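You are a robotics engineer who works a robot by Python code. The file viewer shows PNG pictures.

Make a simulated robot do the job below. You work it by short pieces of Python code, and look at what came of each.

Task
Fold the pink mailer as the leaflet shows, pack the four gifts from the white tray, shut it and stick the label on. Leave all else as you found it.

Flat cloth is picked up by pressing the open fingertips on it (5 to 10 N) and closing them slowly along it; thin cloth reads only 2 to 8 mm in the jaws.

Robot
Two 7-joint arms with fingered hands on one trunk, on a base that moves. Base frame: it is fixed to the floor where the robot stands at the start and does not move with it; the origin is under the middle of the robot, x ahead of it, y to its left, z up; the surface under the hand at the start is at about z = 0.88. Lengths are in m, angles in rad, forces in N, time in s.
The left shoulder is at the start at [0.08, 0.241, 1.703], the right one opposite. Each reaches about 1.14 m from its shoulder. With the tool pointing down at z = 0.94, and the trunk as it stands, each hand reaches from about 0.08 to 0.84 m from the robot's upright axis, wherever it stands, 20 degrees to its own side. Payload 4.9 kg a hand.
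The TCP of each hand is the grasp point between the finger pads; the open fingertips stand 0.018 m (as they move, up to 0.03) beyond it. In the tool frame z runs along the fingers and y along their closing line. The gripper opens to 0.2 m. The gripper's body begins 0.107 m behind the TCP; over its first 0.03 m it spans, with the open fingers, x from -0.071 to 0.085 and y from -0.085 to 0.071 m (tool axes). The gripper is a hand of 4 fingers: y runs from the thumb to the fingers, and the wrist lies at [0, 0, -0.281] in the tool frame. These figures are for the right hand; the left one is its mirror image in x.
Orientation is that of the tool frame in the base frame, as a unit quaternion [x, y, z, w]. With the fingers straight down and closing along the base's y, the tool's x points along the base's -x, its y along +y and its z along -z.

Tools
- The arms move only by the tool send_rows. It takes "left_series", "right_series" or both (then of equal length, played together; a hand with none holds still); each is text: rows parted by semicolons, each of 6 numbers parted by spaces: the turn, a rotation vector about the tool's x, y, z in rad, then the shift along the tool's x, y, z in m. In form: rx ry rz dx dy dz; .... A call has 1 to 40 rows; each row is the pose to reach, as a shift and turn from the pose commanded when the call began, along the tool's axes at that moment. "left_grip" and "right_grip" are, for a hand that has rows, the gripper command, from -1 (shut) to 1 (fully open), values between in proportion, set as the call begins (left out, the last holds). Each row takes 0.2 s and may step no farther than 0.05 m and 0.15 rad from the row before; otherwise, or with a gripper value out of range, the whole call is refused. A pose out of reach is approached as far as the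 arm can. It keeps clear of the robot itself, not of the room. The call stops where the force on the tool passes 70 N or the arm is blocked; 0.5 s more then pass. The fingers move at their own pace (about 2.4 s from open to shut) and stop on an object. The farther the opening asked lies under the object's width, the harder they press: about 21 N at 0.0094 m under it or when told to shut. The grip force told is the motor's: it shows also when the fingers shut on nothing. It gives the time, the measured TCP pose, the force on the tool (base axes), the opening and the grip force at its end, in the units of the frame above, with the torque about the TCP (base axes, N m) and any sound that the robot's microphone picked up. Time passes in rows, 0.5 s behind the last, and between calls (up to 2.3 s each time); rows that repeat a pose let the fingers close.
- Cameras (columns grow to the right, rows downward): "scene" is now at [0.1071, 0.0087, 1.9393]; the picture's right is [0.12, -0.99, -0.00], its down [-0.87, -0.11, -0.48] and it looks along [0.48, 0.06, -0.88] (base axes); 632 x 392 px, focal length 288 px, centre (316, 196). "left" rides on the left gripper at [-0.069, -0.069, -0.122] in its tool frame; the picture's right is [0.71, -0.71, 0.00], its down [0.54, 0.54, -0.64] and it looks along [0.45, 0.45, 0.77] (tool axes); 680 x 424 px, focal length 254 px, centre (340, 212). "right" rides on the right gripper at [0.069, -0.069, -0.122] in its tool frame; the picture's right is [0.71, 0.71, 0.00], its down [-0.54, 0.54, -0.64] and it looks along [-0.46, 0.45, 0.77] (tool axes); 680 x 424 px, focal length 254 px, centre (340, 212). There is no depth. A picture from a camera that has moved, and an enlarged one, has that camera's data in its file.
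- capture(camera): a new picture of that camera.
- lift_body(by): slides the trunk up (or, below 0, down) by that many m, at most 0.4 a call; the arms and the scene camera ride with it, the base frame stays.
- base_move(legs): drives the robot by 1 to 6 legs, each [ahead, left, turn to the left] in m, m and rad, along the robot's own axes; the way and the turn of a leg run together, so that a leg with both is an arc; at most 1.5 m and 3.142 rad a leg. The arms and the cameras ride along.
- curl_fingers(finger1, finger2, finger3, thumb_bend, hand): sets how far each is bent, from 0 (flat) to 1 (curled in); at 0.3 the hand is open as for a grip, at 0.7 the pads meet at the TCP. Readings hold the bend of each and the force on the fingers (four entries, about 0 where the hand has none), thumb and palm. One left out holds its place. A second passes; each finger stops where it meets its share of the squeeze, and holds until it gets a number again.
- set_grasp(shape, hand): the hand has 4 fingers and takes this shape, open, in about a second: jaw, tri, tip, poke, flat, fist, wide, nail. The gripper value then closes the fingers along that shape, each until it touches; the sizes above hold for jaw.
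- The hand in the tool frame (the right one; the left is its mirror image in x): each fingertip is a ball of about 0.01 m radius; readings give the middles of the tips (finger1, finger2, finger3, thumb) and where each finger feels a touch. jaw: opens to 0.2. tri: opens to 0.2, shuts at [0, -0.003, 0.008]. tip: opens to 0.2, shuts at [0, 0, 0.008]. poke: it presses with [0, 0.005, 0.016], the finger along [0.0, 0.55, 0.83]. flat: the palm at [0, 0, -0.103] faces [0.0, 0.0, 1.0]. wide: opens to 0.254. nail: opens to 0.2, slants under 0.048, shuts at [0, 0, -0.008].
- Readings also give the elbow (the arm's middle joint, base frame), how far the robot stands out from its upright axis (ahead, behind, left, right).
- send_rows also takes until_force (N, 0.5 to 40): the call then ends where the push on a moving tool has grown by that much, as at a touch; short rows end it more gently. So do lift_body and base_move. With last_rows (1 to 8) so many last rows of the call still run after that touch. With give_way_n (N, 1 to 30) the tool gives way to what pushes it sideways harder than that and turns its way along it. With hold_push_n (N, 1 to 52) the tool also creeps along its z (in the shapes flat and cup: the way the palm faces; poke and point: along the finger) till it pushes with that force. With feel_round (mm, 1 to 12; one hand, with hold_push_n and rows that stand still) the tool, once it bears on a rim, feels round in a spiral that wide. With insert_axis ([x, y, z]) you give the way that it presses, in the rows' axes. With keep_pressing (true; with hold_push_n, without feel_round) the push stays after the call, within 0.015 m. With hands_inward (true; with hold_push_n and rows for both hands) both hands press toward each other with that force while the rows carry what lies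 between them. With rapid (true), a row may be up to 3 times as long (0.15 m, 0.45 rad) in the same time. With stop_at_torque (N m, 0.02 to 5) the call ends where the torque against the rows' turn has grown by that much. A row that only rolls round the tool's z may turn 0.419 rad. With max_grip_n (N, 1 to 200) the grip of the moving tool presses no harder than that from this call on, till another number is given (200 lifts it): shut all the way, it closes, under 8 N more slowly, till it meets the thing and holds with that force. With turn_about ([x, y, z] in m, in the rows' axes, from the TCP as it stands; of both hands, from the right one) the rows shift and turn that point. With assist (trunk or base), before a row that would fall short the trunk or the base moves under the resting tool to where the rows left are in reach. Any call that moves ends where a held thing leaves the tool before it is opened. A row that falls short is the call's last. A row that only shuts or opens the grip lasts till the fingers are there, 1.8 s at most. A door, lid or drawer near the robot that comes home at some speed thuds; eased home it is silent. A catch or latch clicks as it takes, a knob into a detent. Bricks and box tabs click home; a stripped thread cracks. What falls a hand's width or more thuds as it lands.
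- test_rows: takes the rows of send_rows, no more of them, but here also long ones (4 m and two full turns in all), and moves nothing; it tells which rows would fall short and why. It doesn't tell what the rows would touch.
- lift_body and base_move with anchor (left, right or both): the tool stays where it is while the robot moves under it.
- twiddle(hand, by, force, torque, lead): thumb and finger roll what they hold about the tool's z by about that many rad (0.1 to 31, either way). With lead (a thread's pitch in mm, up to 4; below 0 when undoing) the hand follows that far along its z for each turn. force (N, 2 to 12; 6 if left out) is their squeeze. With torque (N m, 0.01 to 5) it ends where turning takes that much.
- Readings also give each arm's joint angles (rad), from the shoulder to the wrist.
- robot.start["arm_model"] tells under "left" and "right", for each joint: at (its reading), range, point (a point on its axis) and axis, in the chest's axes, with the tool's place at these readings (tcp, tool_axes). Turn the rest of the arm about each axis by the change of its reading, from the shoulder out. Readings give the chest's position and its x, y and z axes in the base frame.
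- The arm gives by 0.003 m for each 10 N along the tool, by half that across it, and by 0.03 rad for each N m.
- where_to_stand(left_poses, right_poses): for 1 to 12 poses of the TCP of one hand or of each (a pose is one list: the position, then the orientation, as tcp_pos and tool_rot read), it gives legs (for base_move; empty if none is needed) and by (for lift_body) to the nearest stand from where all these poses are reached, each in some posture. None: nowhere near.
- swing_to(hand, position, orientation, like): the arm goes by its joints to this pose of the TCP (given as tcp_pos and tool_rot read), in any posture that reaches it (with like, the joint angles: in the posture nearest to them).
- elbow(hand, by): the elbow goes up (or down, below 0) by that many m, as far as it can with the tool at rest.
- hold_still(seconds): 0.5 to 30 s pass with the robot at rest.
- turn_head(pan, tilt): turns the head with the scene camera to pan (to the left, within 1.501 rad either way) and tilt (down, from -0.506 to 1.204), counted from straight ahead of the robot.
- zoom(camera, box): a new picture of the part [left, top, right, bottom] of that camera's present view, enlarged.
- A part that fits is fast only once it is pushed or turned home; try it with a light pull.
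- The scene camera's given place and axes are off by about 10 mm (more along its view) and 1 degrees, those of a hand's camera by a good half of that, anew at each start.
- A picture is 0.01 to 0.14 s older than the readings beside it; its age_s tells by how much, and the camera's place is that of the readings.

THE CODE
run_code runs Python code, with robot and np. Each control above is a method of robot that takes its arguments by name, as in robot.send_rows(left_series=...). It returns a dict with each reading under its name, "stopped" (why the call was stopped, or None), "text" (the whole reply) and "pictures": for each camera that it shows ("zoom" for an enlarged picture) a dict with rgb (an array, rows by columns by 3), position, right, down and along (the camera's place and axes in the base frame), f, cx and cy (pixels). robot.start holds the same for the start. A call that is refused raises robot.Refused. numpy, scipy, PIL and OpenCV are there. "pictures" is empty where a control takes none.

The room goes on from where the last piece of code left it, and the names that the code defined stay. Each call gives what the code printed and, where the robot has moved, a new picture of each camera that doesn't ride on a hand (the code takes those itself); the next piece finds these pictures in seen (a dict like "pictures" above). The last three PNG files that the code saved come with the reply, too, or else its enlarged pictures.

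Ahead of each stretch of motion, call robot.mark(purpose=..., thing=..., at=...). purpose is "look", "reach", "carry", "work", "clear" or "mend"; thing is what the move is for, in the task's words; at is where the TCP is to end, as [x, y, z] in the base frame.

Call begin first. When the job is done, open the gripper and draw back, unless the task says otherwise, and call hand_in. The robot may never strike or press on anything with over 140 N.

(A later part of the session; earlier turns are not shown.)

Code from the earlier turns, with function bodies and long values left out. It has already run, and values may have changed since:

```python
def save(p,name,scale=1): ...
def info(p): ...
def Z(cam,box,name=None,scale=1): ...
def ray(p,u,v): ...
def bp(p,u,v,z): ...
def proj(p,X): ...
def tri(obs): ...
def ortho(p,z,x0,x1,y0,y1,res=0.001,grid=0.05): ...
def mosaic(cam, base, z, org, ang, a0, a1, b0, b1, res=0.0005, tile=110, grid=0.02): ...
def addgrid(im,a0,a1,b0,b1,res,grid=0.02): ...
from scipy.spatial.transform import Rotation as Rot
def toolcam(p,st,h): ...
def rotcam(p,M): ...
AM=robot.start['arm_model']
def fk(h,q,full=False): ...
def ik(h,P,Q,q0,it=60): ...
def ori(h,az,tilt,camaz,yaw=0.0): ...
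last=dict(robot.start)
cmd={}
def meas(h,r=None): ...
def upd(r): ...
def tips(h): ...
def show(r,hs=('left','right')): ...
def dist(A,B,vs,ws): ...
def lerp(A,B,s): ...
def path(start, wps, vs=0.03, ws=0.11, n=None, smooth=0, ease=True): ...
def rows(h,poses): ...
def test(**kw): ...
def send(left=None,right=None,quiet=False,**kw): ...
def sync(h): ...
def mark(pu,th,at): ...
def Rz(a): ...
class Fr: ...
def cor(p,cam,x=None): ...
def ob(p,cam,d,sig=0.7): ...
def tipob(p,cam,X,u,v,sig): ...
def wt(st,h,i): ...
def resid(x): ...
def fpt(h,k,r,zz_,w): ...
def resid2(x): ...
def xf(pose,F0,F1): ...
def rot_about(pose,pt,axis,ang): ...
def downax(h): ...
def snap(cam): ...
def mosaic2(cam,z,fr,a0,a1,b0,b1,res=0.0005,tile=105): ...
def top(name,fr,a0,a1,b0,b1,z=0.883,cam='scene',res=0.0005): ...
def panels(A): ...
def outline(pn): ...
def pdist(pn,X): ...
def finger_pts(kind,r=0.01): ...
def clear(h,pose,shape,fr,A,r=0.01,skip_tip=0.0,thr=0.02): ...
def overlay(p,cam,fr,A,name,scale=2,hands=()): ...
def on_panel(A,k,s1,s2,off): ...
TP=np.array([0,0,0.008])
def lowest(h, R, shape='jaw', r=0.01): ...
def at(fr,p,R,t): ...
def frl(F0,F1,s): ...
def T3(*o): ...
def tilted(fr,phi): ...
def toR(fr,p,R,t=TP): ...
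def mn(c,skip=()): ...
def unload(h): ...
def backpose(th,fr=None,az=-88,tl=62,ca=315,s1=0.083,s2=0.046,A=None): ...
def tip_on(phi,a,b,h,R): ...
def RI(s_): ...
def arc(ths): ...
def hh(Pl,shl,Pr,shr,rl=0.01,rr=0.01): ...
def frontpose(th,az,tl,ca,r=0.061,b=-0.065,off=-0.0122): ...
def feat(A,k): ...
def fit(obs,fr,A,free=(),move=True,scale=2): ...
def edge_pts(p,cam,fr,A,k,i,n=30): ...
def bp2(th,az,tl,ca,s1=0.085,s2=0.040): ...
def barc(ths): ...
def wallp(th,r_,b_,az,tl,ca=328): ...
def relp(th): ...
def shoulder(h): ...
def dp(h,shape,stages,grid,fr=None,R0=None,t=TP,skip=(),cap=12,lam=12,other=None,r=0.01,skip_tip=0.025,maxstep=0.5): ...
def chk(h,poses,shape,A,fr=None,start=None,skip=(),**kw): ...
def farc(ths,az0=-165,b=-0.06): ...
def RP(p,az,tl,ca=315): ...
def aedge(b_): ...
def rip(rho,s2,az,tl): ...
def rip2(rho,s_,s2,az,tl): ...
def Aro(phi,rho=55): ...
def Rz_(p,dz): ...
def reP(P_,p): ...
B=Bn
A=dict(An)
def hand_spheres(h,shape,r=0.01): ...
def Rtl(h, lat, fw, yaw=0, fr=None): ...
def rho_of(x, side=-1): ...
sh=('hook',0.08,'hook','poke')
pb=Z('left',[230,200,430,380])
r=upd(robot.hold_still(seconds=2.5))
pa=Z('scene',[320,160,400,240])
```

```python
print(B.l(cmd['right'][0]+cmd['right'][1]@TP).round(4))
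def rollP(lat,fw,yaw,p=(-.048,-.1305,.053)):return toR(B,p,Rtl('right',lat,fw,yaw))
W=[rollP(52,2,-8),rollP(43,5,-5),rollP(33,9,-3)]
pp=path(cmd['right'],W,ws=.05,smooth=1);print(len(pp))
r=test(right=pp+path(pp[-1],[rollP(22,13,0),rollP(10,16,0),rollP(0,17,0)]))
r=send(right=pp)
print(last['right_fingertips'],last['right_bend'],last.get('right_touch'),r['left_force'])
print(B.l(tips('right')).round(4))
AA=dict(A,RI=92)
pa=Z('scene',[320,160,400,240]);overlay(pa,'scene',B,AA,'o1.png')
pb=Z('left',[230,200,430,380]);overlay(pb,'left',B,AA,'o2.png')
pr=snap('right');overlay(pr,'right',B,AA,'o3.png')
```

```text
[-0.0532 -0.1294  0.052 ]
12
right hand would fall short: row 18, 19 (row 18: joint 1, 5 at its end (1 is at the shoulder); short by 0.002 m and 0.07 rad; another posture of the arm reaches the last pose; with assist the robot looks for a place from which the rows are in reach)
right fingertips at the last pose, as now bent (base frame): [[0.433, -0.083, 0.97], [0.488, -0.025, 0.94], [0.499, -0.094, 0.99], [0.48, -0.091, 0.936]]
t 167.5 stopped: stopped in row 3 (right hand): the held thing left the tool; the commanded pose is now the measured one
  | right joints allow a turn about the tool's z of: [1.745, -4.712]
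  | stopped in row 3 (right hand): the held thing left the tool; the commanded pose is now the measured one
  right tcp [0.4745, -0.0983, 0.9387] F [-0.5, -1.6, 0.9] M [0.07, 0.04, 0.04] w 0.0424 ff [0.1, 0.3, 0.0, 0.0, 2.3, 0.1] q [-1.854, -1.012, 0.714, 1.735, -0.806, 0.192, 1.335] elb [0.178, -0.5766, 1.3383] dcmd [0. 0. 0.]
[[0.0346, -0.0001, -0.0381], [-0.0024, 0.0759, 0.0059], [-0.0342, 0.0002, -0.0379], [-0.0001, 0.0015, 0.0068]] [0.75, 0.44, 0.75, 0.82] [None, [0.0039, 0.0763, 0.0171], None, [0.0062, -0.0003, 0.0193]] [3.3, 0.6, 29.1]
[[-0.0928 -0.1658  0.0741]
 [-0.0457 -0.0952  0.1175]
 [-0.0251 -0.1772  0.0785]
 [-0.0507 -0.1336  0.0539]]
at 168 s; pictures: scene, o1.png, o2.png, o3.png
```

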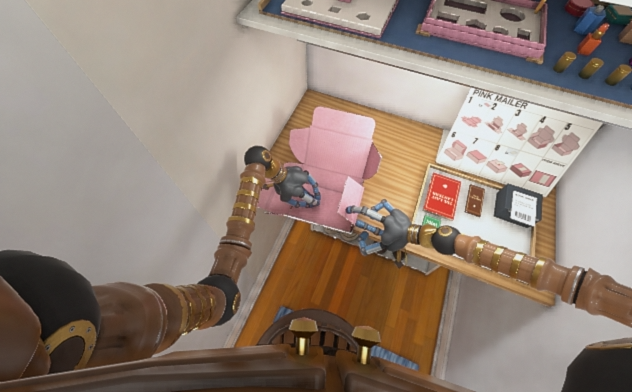

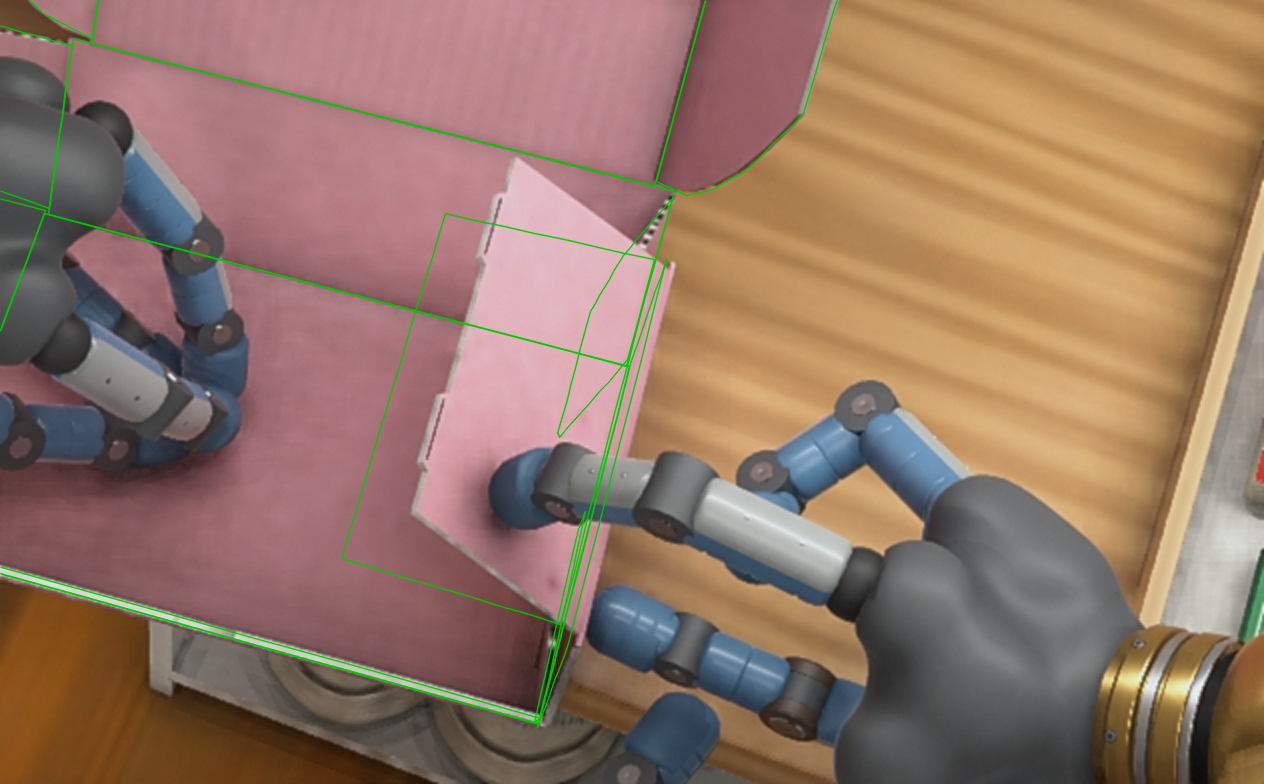

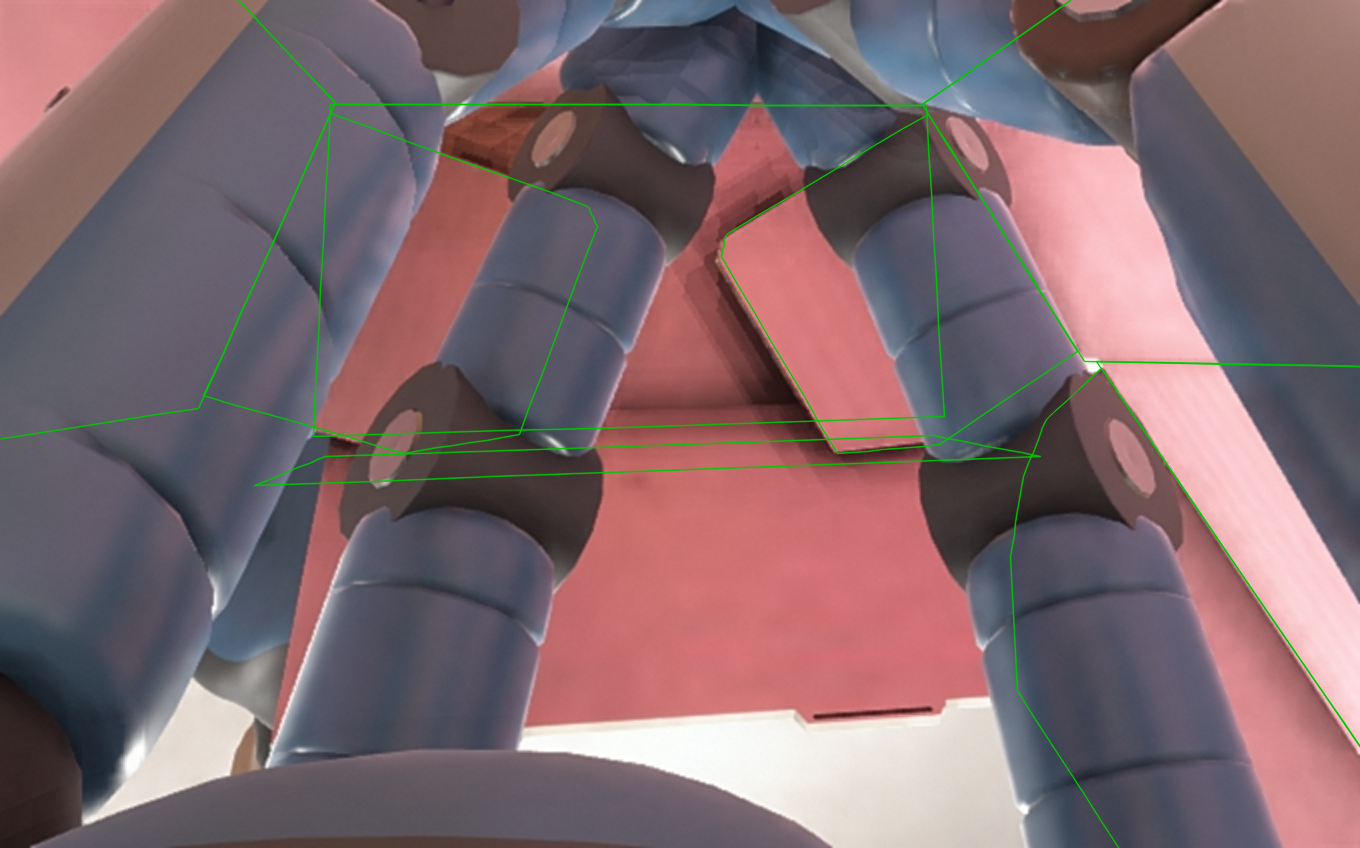

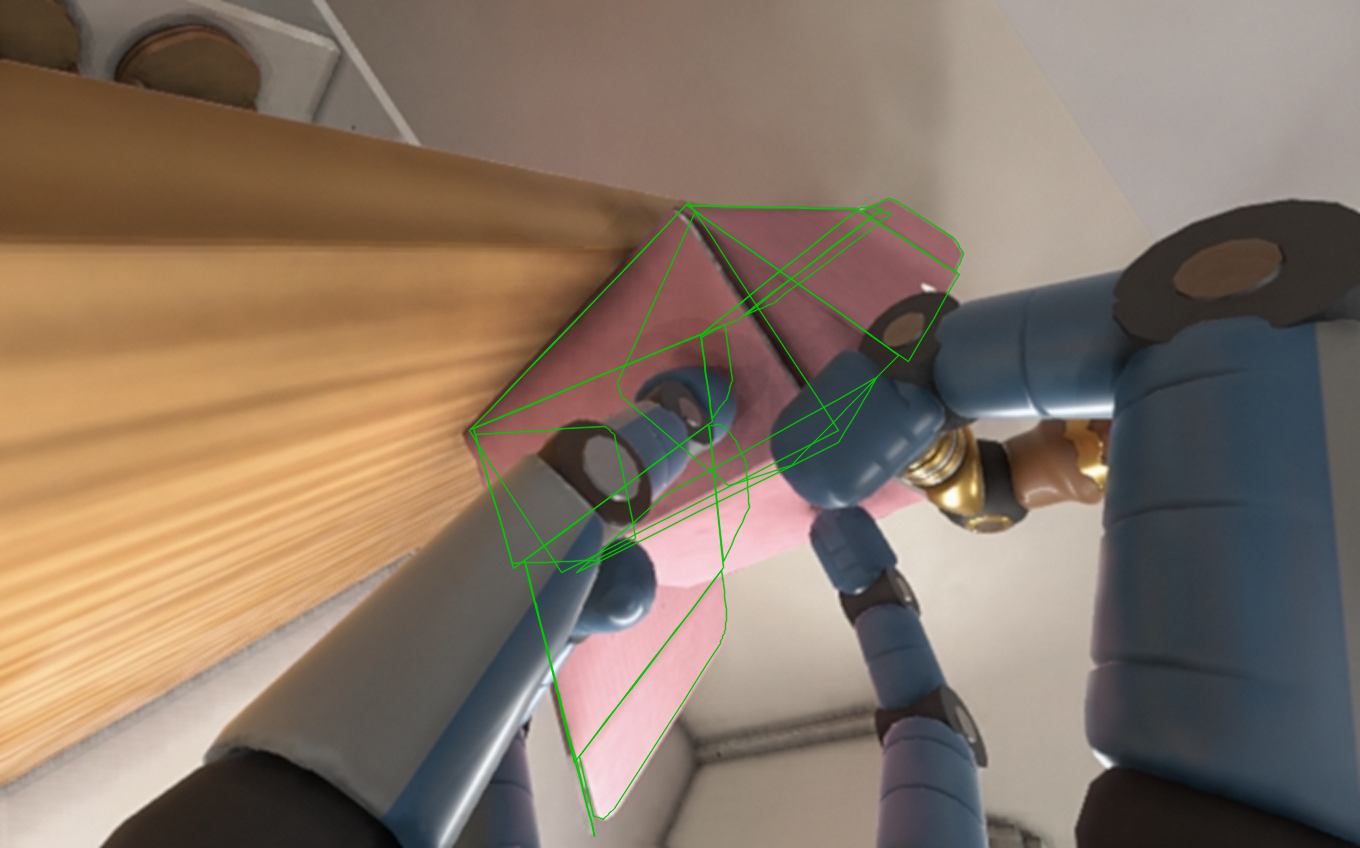

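```python
print(AM['right']['range'])
q=np.array(last['right_joint angles'])
c=np.array(last['chest position']);ax=np.array(last['chest axes']).T
def ztool(q):
    P,Q=fk('right',q);return ax@Q
Rnow=cmd['right'][1];print(Rot.from_matrix(Rnow.T@ztool(q)).magnitude())
def lfy(R):
    z=B.R.T@R[:,2];return np.round(z,2)
tipw=B.w(np.array([-.05,-.1315,.053]))
for j6 in(0.0,-0.1,-0.2):
    q2=q.copy();q2[5]=j6;R=ztool(q2);print(j6,lfy(R),lfy(Rnow))
def ok(**kw):
    r=robot.test_rows(**{h+'_series':rows(h,v) for h,v in kw.items()});t=r['text'].split('\n')[0];return t[:150]
for W in([(55,12,-18),(48,20,-18),(33,18,-8)],[(52,8,-22),(45,14,-22),(33,14,-10)],[(55,6,-28),(45,10,-25),(33,12,-10)],[(50,10,-14),(42,18,-12),(33,18,-6)],[(56,20,-22),(48,26,-22),(33,22,-10)],[(48,6,-14),(40,10,-10),(33,12,-5)]):
    Ws=[rollP(*w) for w in W+[(22,16,-3),(10,16,0),(0,17,0)]]
    print(W,[lfy(w[1]).tolist() for w in Ws[:2]],ok(right=path(cmd['right'],Ws,ws=.06,smooth=1)))
```

```text
[[-1.8675, 1.8675], [-1.15192, 2.16421], [-2.56563, 2.56563], [0.03491, 2.56563], [-2.86234, 2.86234], [-2.00713, 2.00713], [-3.00197, 3.00197]]
0.0022115680802130473
0.0 [ 0.35  0.76 -0.54] [ 0.18  0.83 -0.53]
-0.1 [ 0.44  0.71 -0.54] [ 0.18  0.83 -0.53]
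-0.2 [ 0.52  0.66 -0.54] [ 0.18  0.83 -0.53]
[(55, 12, -18), (48, 20, -18), (33, 18, -8)] [[0.37, 0.74, -0.56], [0.45, 0.64, -0.63]] right hand would fall short: row 21, 22 (row 21: joint 1, 5 at its end (1 is at the shoulder); short by 0.003 m and 0.087 rad; another posture of the 
[(52, 8, -22), (45, 14, -22), (33, 14, -10)] [[0.37, 0.7, -0.61], [0.42, 0.59, -0.69]] right hand would fall short: row 22, 23 (row 22: joint 1, 5 at its end (1 is at the shoulder); short by 0.002 m and 0.087 rad; another posture of the 
[(55, 6, -28), (45, 10, -25), (33, 12, -10)] [[0.44, 0.7, -0.57], [0.41, 0.59, -0.7]] every row is in reach
[(50, 10, -14), (42, 18, -12), (33, 18, -6)] [[0.29, 0.72, -0.63], [0.36, 0.61, -0.71]] right hand would fall short: row 19, 20 (row 19: joint 1, 5 at its end (1 is at the shoulder); short by 0.003 m and 0.087 rad; another posture of the 
[(56, 20, -22), (48, 26, -22), (33, 22, -10)] [[0.49, 0.7, -0.53], [0.55, 0.58, -0.6]] every row is in reach
[(48, 6, -14), (40, 10, -10), (33, 12, -5)] [[0.25, 0.7, -0.67], [0.24, 0.61, -0.75]] right hand would fall short: row 19, 20 (row 19: joint 1, 5 at its end (1 is at the shoulder); short by 0.002 m and 0.087 rad; another posture of the
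at 168 s; pictures: scene
```

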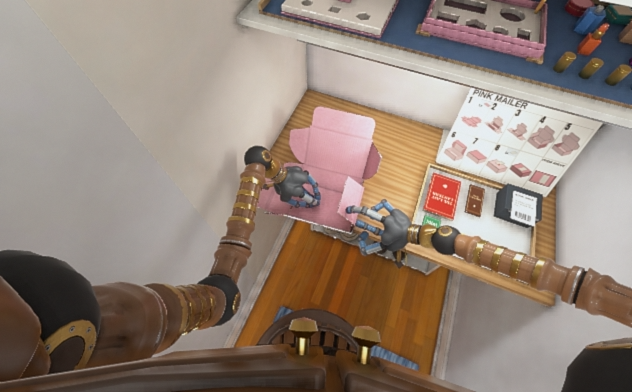

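```python
p0_=(-.050,-.1315,.053)
W=[rollP(56,10,-28,p0_),rollP(46,14,-26,p0_),rollP(33,14,-10,p0_)]
pp=path(cmd['right'],W,ws=.06,smooth=1);print(len(pp))
chk('right',pp,sh,A,skip=('RI','RO','FR'))
t_=ok(right=pp+path(pp[-1],[rollP(22,16,-3),rollP(10,16,0),rollP(0,17,0)],ws=.06));print(t_)
assert 'every' in t_
r=send(right=pp)
print(last['right_fingertips'],last['right_bend'],last.get('right_touch'),r['left_force'])
print(B.l(tips('right')).round(4))
AA=dict(A,RI=92)
pa=Z('scene',[320,160,400,240]);overlay(pa,'scene',B,AA,'o1.png')
pb=Z('left',[230,200,430,380]);overlay(pb,'left',B,AA,'o2.png')
pr=snap('right');overlay(pr,'right',B,AA,'o3.png')
```

```text
16
right 28F 25F 22F 19F 16F 13F 11F 10F 9F 9F 9F 10F 11F 13F 14F 15F
every row is in reach
t 168.9 stopped: stopped in row 5 (right hand): the held thing left the tool; the commanded pose is now the measured one
  | right joints allow a turn about the tool's z of: [4.189, -4.712]
  | stopped in row 5 (right hand): the held thing left the tool; the commanded pose is now the measured one
  right tcp [0.4733, -0.0965, 0.9396] F [0.0, -2.5, 0.8] M [0.03, 0.03, -0.01] w 0.0427 ff [0.0, 0.7, 0.0, 0.1, 2.0, 0.1] q [-1.852, -1.03, 0.649, 1.81, -0.803, -0.024, 1.358] elb [0.1806, -0.5791, 1.3453] dcmd [0. 0. 0.]
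[[0.0346, -0.0001, -0.0381], [-0.0004, 0.0807, 0.0079], [-0.0342, 0.0002, -0.0379], [-0.0007, -0.0003, 0.0081]] [0.75, 0.42, 0.75, 0.82] [None, [0.0054, 0.0838, 0.0199], None, [0.0062, -0.001, 0.0187]] [2.2, 1.4, 28.8]
[[-0.0977 -0.1586  0.0742]
 [-0.045  -0.088   0.12  ]
 [-0.032  -0.1778  0.0815]
 [-0.0505 -0.1324  0.0525]]
at 169 s; pictures: scene, o1.png, o2.png, o3.png
```

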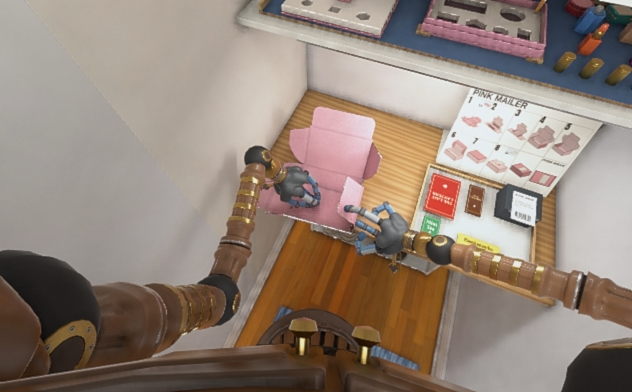

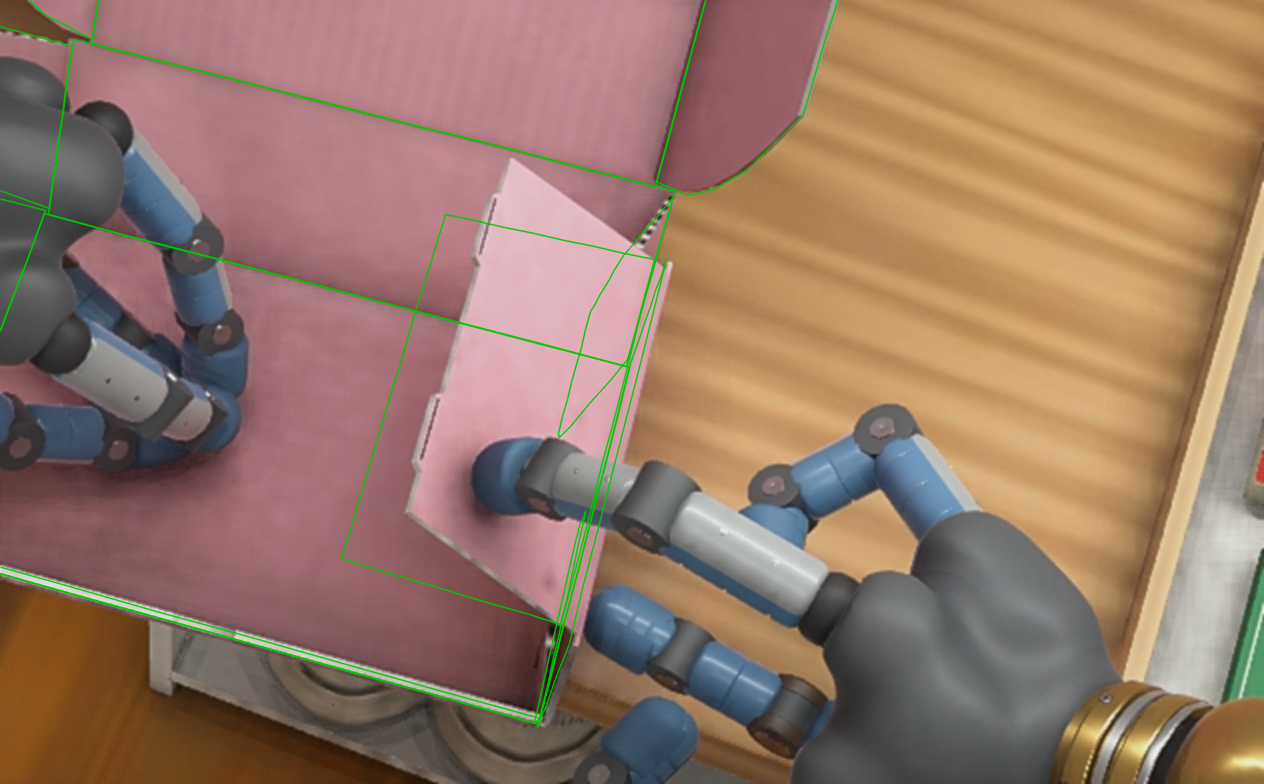

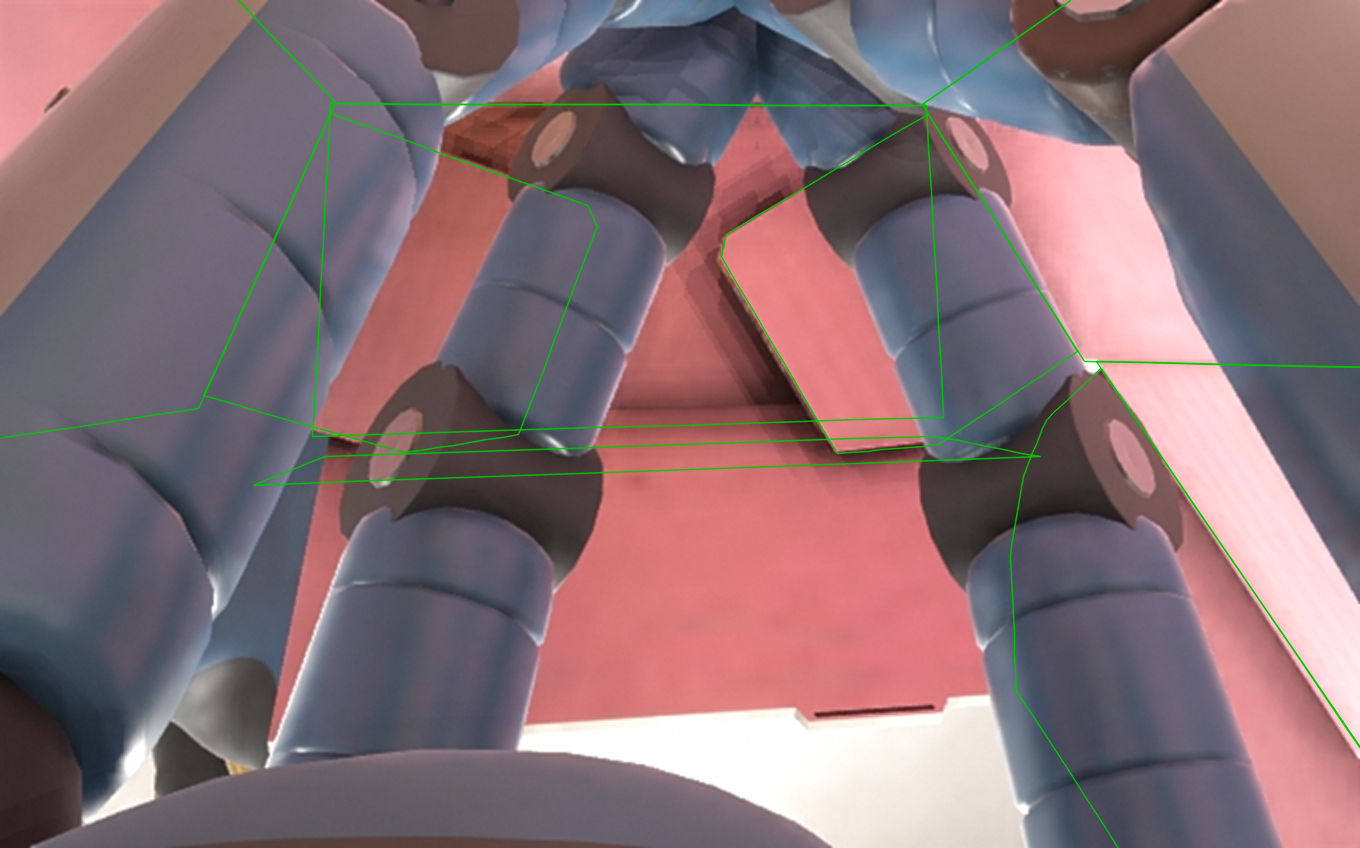

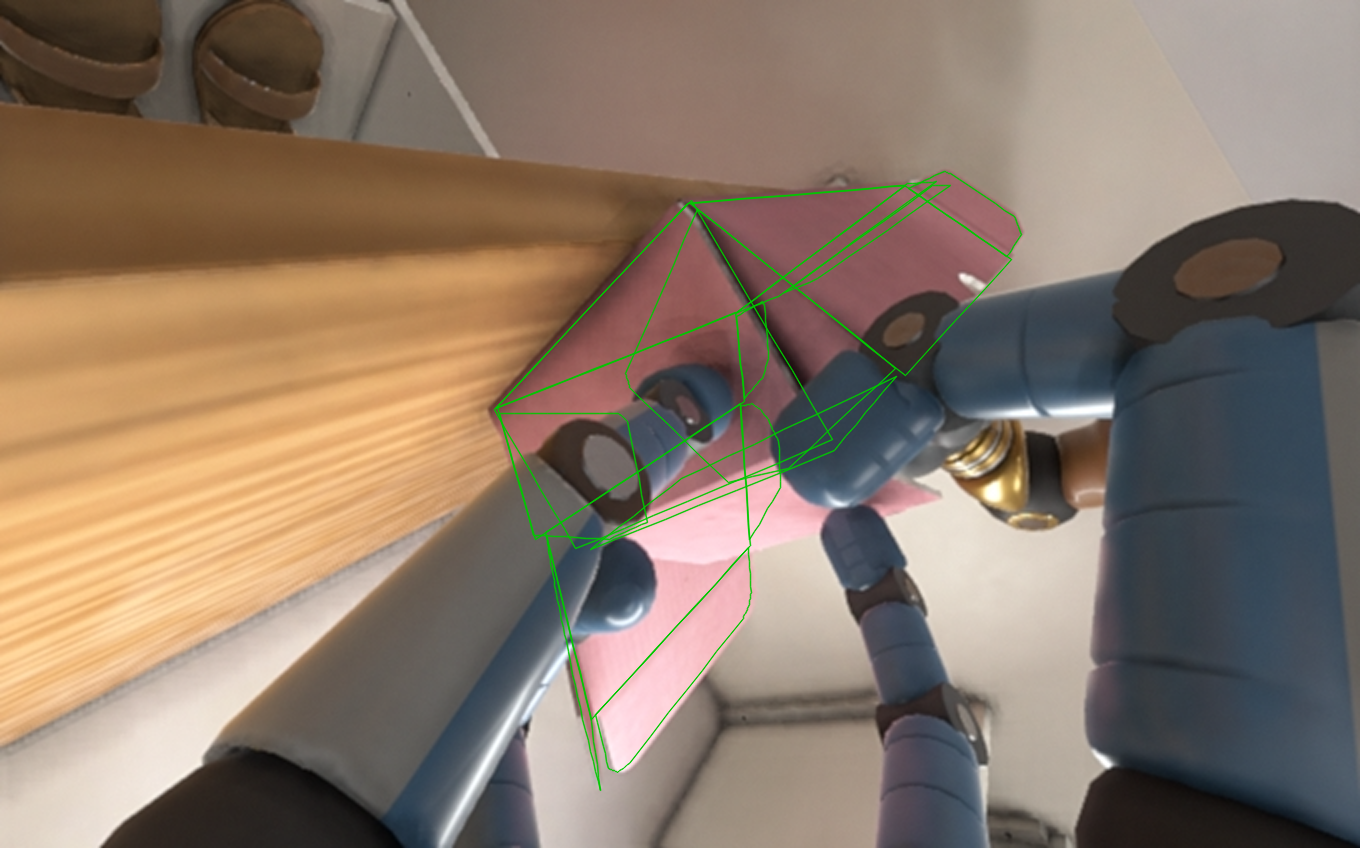

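```python
def go(h,W,tries=4,**kw):
    pk={k:kw.pop(k) for k in('vs','ws','smooth') if k in kw}
    pp=path(cmd[h],W,**pk)
    for i in range(tries):
        r=send(**{h:pp},quiet=True,**kw)
        if r['stopped'] and 'left the tool' in r['stopped'] and i<tries-1:
            d=[dist(cmd[h],p_,.01,.06) for p_ in pp];j=int(np.argmin(d));print('resume from',j)
            if j>=len(pp)-1:break
            pp=pp[j+1:]
        else:break
    show(r,[h]);return r
W=[rollP(52,10,-23,p0_),rollP(44,13,-19,p0_),rollP(33,14,-9,p0_)]
pp=path(cmd['right'],W,ws=.055,smooth=1)
t_=ok(right=pp+path(pp[-1],[rollP(22,16,-3),rollP(10,16,0),rollP(0,17,0)],ws=.06));print(t_)
assert 'every' in t_
r=go('right',W,ws=.055,smooth=1)
print(last['right_fingertips'],last['right_bend'],last.get('right_touch'),r['left_force'])
print(B.l(tips('right')).round(4))
AA=dict(A,RI=92)
pa=Z('scene',[320,160,400,240]);overlay(pa,'scene',B,AA,'o1.png')
pb=Z('left',[230,200,430,380]);overlay(pb,'left',B,AA,'o2.png')
pr=snap('right');overlay(pr,'right',B,AA,'o3.png')
```

```text
every row is in reach
resume from 4
t 172.8 stopped: None
  | right joints allow a turn about the tool's z of: [4.189, -2.793]
  right tcp [0.4753, -0.0947, 0.945] F [-0.2, -5.0, 10.6] M [0.93, -0.14, -0.03] w 0.0427 ff [0.0, 10.8, 0.0, 0.1, 0.1, 0.0] q [-1.855, -0.956, 0.787, 1.99, 0.45, -0.651, -0.087] elb [0.1809, -0.5595, 1.3227] dcmd [ 0.3 -0.8  3. ]
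[[0.0346, -0.0001, -0.0381], [-0.0018, 0.0814, 0.0094], [-0.0342, 0.0002, -0.0379], [-0.0007, -0.0003, 0.0081]] [0.75, 0.42, 0.75, 0.82] [None, [0.0034, 0.0835, 0.02], None, None] [0.9, 0.6, 29.2]
[[-0.096  -0.151   0.0846]
 [-0.0473 -0.0638  0.1003]
 [-0.03   -0.1616  0.1011]
 [-0.0489 -0.1324  0.056 ]]
at 173 s; pictures: scene, o1.png, o2.png, o3.png
```

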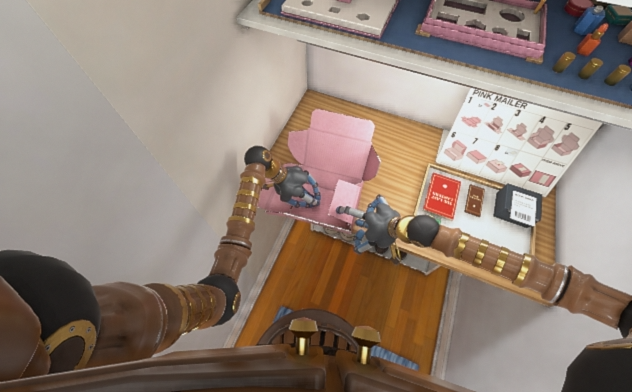

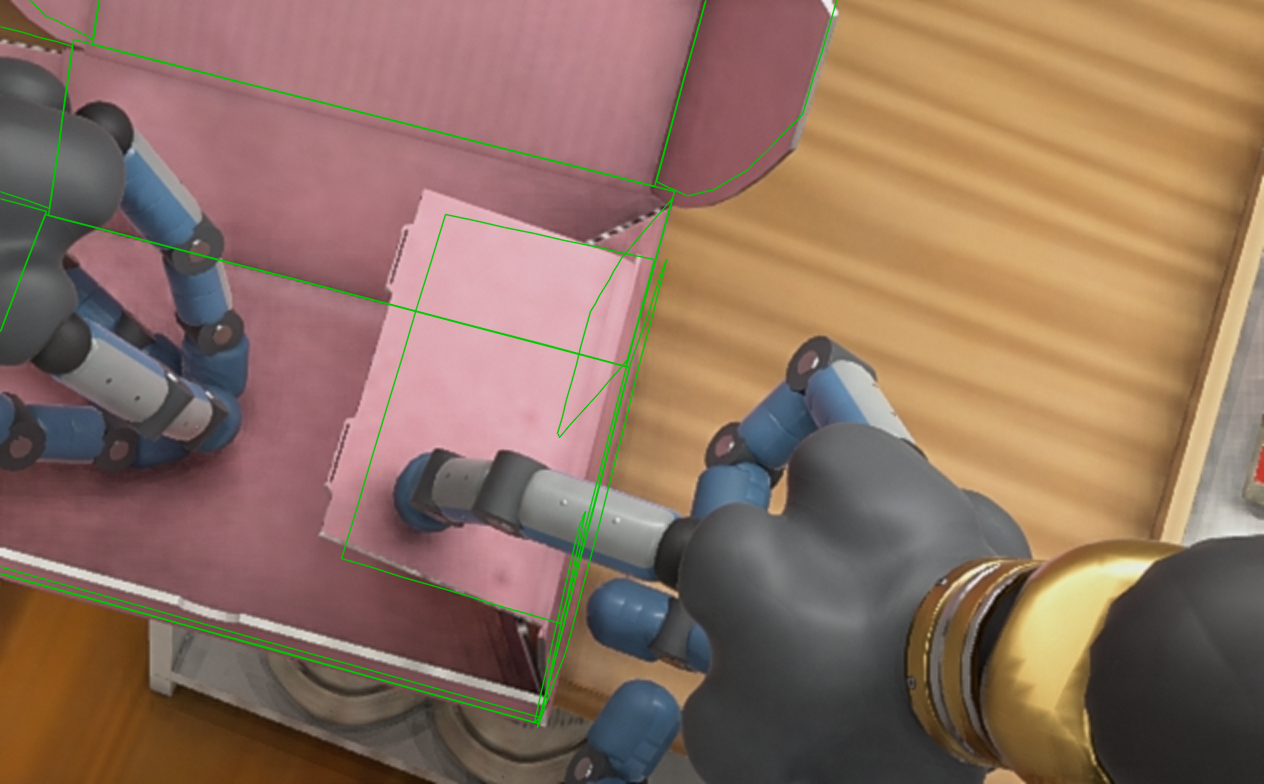

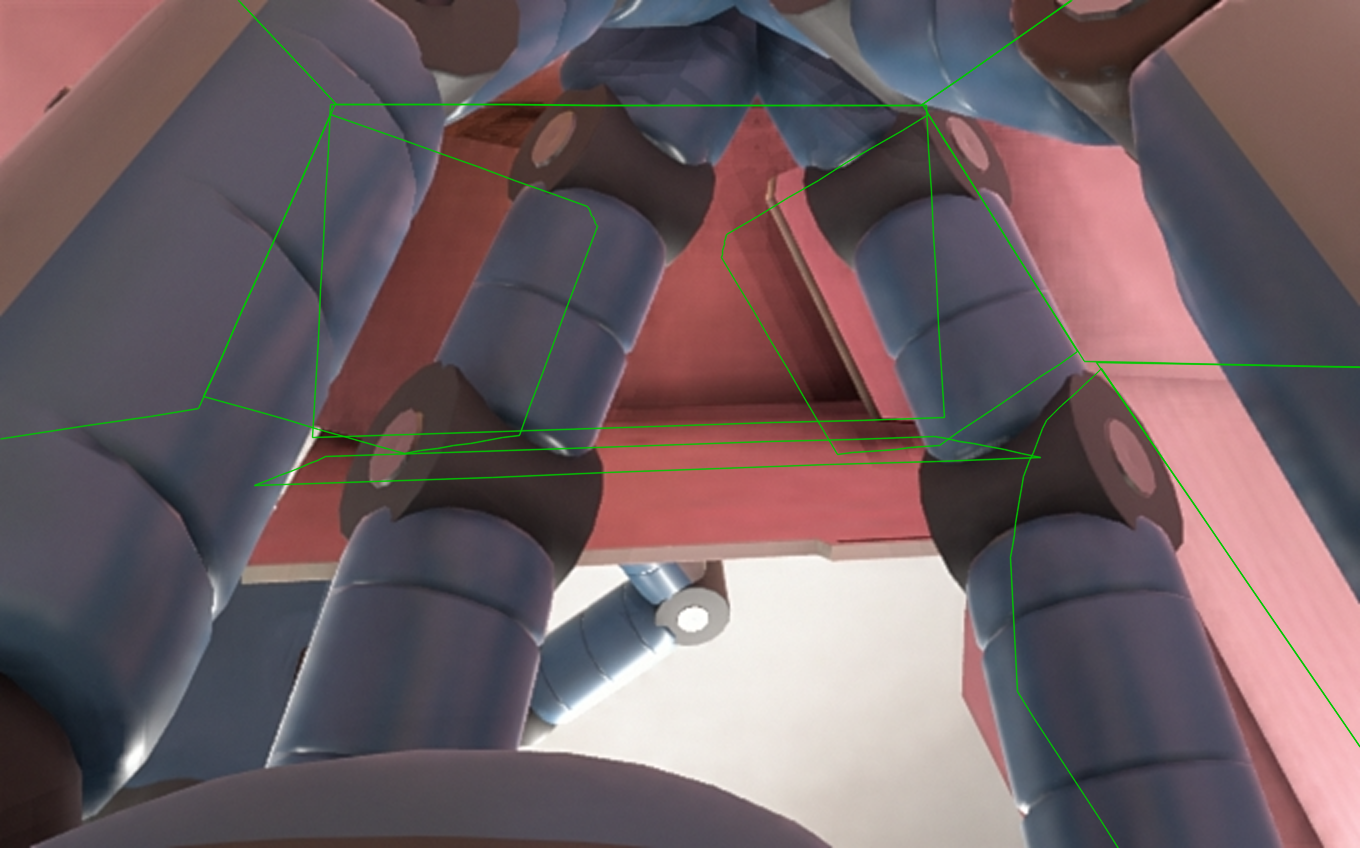

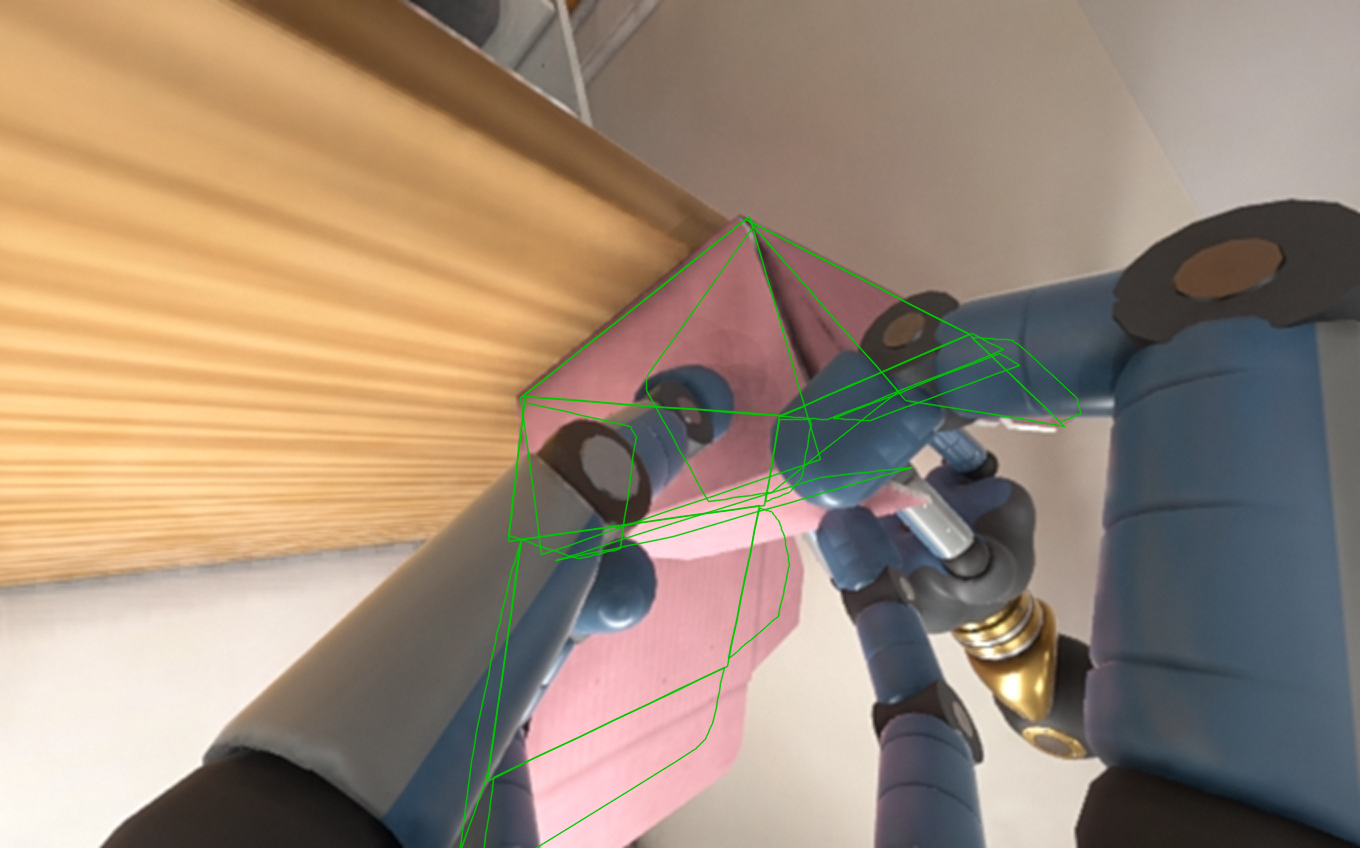

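```python
ps_=Z('scene',[260,100,430,260],'z1.png',2)
obs=[(pa,'scene',{('RI',1):(322,537),('RI',2):(424,190),('RO',1):(548,628),('RO',2):(640,258),('F',1):(543,700),('B',1):(671,203),('DR',4):(795,150)}),
(pb,'left',{('BR',2):(768,197)})]
Bn,An=fit(obs,B,dict(A,RI=80,RO=95,BR=125),free=('B','F','RO','RI','BR','DR'),move=False)
overlay(pa,'scene',Bn,An,'o1.png');overlay(pb,'left',Bn,An,'o2.png');overlay(ps_,'scene',Bn,An,'o3.png')
P,R=meas('right');print(B.l(P+R@np.array(last['right_touch'][1])),B.R.T@np.array(last['right_force']))
```

```text
fit [ 0.0432 -0.3002  0.0015] yaw 5.6 {'B': 66.1, 'F': 73.8, 'RO': 95.1, 'RI': 76.6, 'BR': 127.4, 'DR': 53.7} rms 1.09
[-0.04921615 -0.05558308  0.09178779] [ 0.59566467 -4.96841862 10.6       ]
at 173 s; pictures: o1.png, o2.png, o3.png
```

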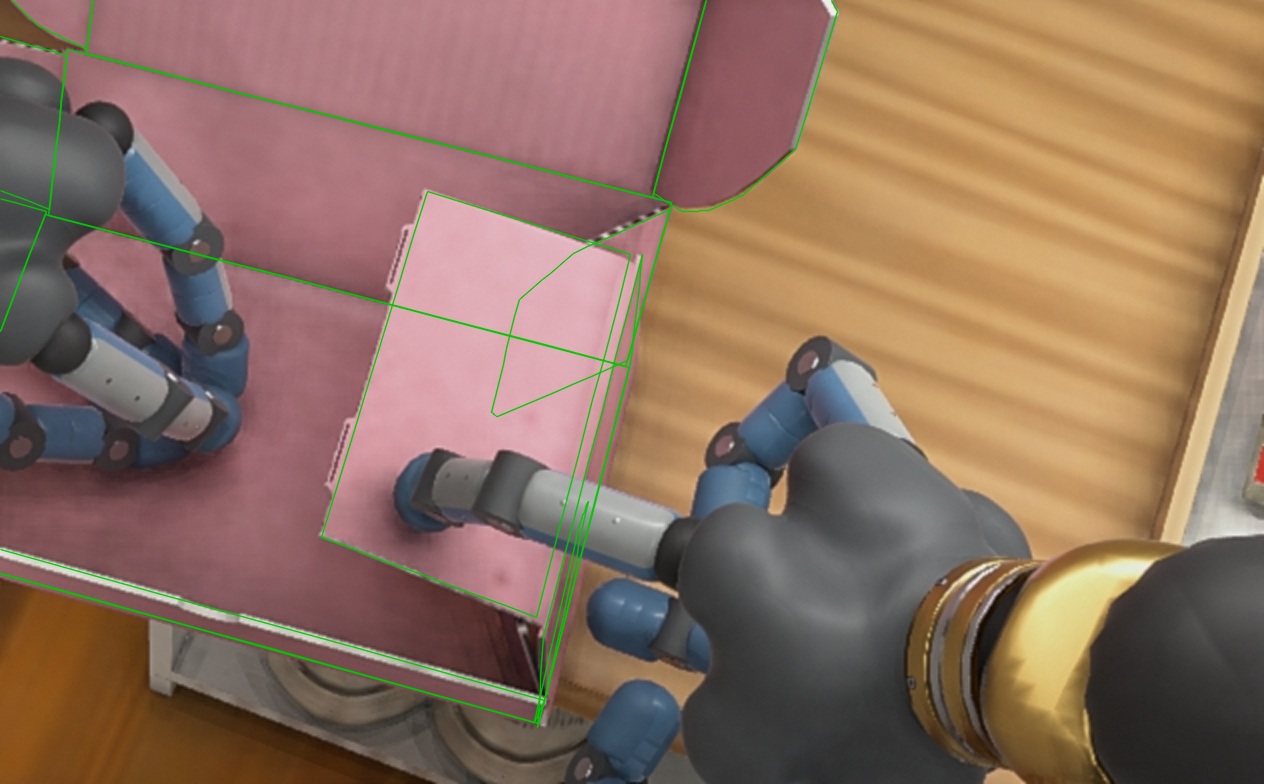

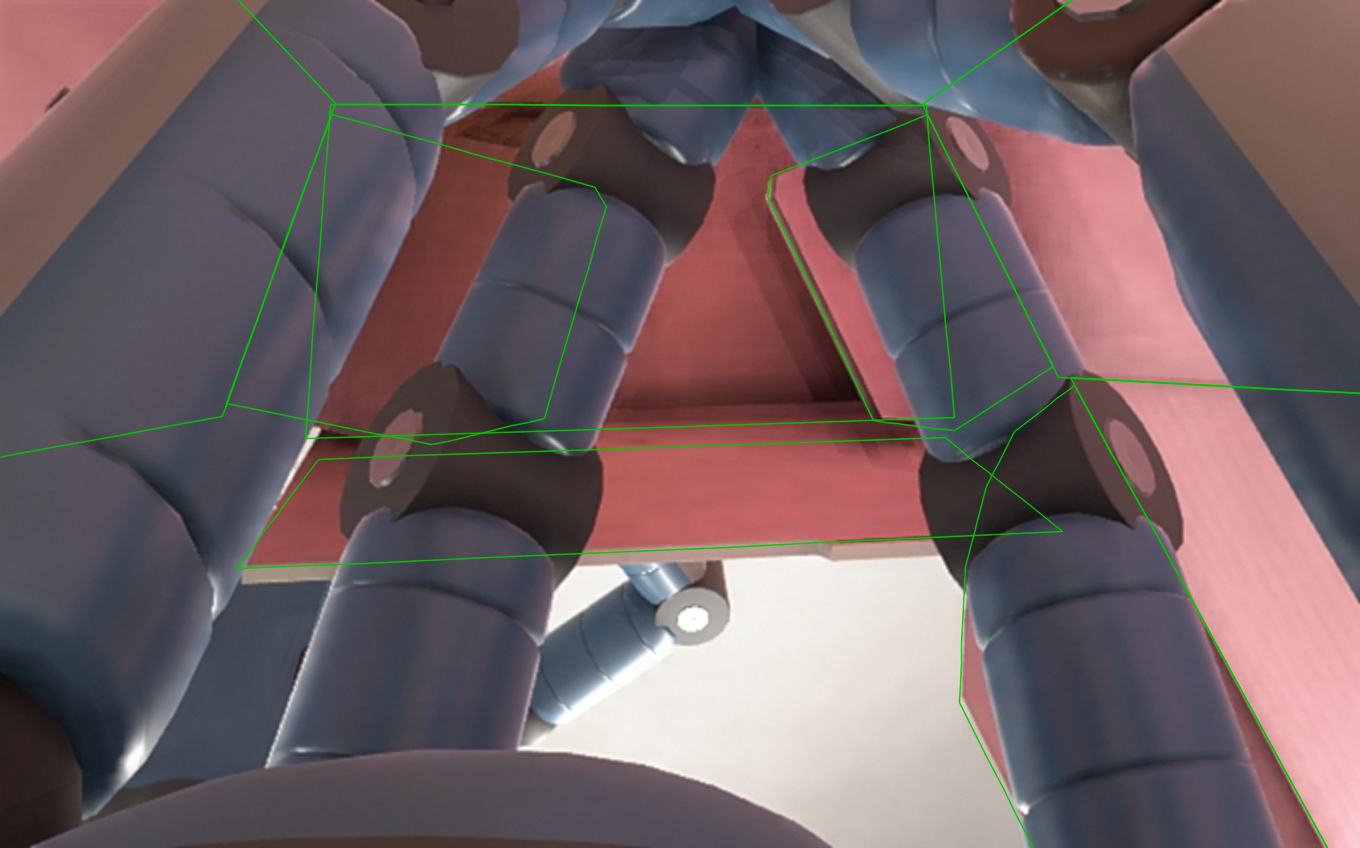

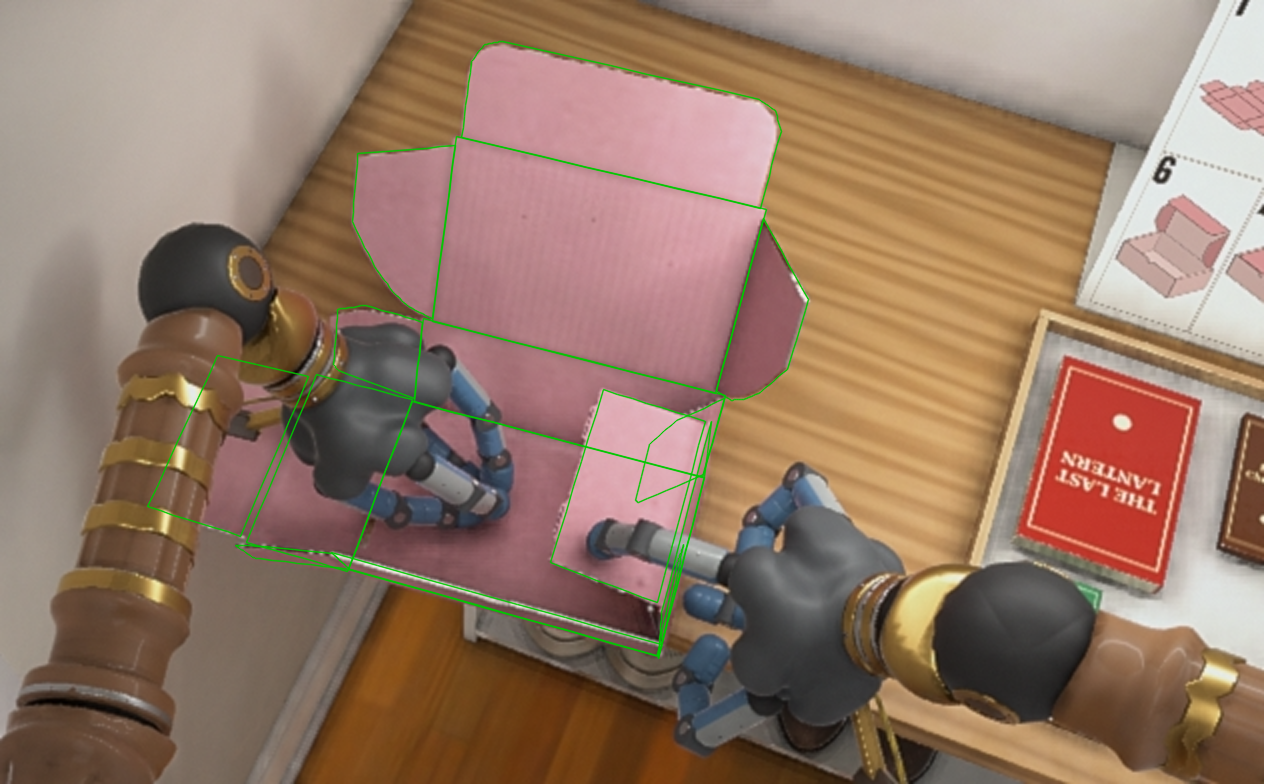

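```python
A=dict(An,RO=50,RI=58,BR=80,FR=75)
def tk(th,b_=-.088):return on_panel(dict(A,B=th),'T',0.042,b_,-0.012)
W1=[rollP(40,13,-12,(-.05,-.15,.058)),rollP(48,12,-18,(-.05,-.205,.085)),rollP(52,12,-20,(-.02,-.245,.15)),rollP(56,12,-22,(.10,-.225,.235)),rollP(58,12,-22,tk(61,-.16)),rollP(58,12,-22,tk(61))]
W2=[rollP(58,12,-22,tk(th)) for th in(70,80,89)]
chk('right',path(cmd['right'],W1,smooth=1),sh,A)
for th,p_ in zip((70,80,89),W2):print(th,clear('right',p_,sh,B,dict(A,B=th),thr=.04),clear('left',meas('left'),'jaw',B,dict(A,B=th),thr=.03),hh(meas('left'),'jaw',p_,sh))
def fw_(th,b_=-.085,s_=.052):return on_panel({'F':th},'F',s_,b_,-0.012)
A5=dict(A,B=80)
W3=[rollP(58,12,-22,tk(76)),rollP(58,12,-24,tk(76,-.15)),rollP(54,14,-32,(.04,-.23,.26)),rollP(48,14,-48,(-.11,-.19,.17)),RP((-.135,-.11,.075),-160,42),RP(fw_(70),-165,42)]
chk('right',path(W2[-1],W3,smooth=1),sh,A5,start=W2[-1])
W4=[RP(fw_(th),-165,42) for th in(80,90)]
for th,p_ in zip((80,90),W4):print(th,clear('right',p_,sh,B,dict(A5,F=th),thr=.04),hh(meas('left'),'jaw',p_,sh))
print(ok(right=path(cmd['right'],W1+W2)))
print(ok(right=W1+W2+W3+W4))
```

```text
right -12RI -12RI -13RI -6RI 1RI 29RI 30 30 30 30 30 30 30 30 30 26T 20T 16T 13T 3T
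70 {'lid': 26, 'DR': 33, 'T': -8} {'base': -2, 'LO': 30, 'desk': -1} 197
80 {'lid': 28, 'DR': 35, 'T': -8} {'base': -2, 'LO': 30, 'desk': -1} 192
89 {'lid': 29, 'DR': 36, 'T': -8} {'base': -2, 'B': 24, 'BL': 30, 'lid': 21, 'DL': 17, 'LO': 30, 'desk': -1} 186
right 1T -12T -5T 13T 24T 25T 30 30 30 30 30 30 30 30 30 30 30 30 30 22F 15F 9F 3F
80 {'F': -1, 'FR': 18, 'RO': 27, 'RI': 25} 89
90 {'F': -1, 'FR': 22, 'RO': 22, 'RI': 16} 89
every row is in reach
right hand would fall short: row 14 (row 14: the arm would meet the robot's body; short by 0.011 m and 0.035 rad; another posture of the arm reaches t
at 173 s; pictures: scene
```

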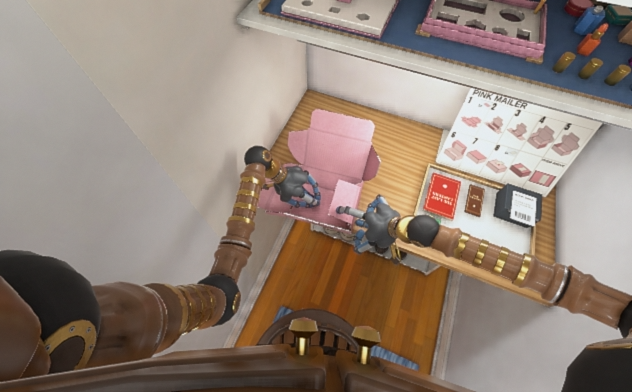

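```python
def tk(th,b_=-.094):return on_panel(dict(A,B=th),'T',0.040,b_,-0.012)
W1=[rollP(40,13,-12,(-.05,-.15,.058)),rollP(46,11,-13,(-.05,-.205,.085)),rollP(50,8,-11,(-.02,-.245,.15)),rollP(55,3,-6,(.10,-.225,.235)),rollP(58,0,-2,tk(60,-.16)),rollP(58,0,-2,tk(61))]
W2=[rollP(58,0,-2,tk(th)) for th in(70,80,90)]
p1=path(cmd['right'],W1,smooth=1,vs=.035);p2=path(W1[-1],W2,vs=.02)
chk('right',p1,sh,A)
for th,p_ in zip((70,80,90),W2):print(th,clear('right',p_,sh,B,dict(A,B=th),thr=.06))
print(len(p1),len(p2),ok(right=p1+p2))
```

```text
right -12RI -12RI -9RI -5RI 14RI 30 30 30 30 30 30 30 30 22T 15T 14T 14T
70 {'lid': 29, 'DR': 36, 'T': -1, 'shelf': 56}
80 {'lid': 29, 'DR': 36, 'T': -1, 'shelf': 41}
90 {'lid': 29, 'DR': 36, 'T': -1, 'shelf': 38}
17 8 every row is in reach
at 173 s; pictures: scene
```

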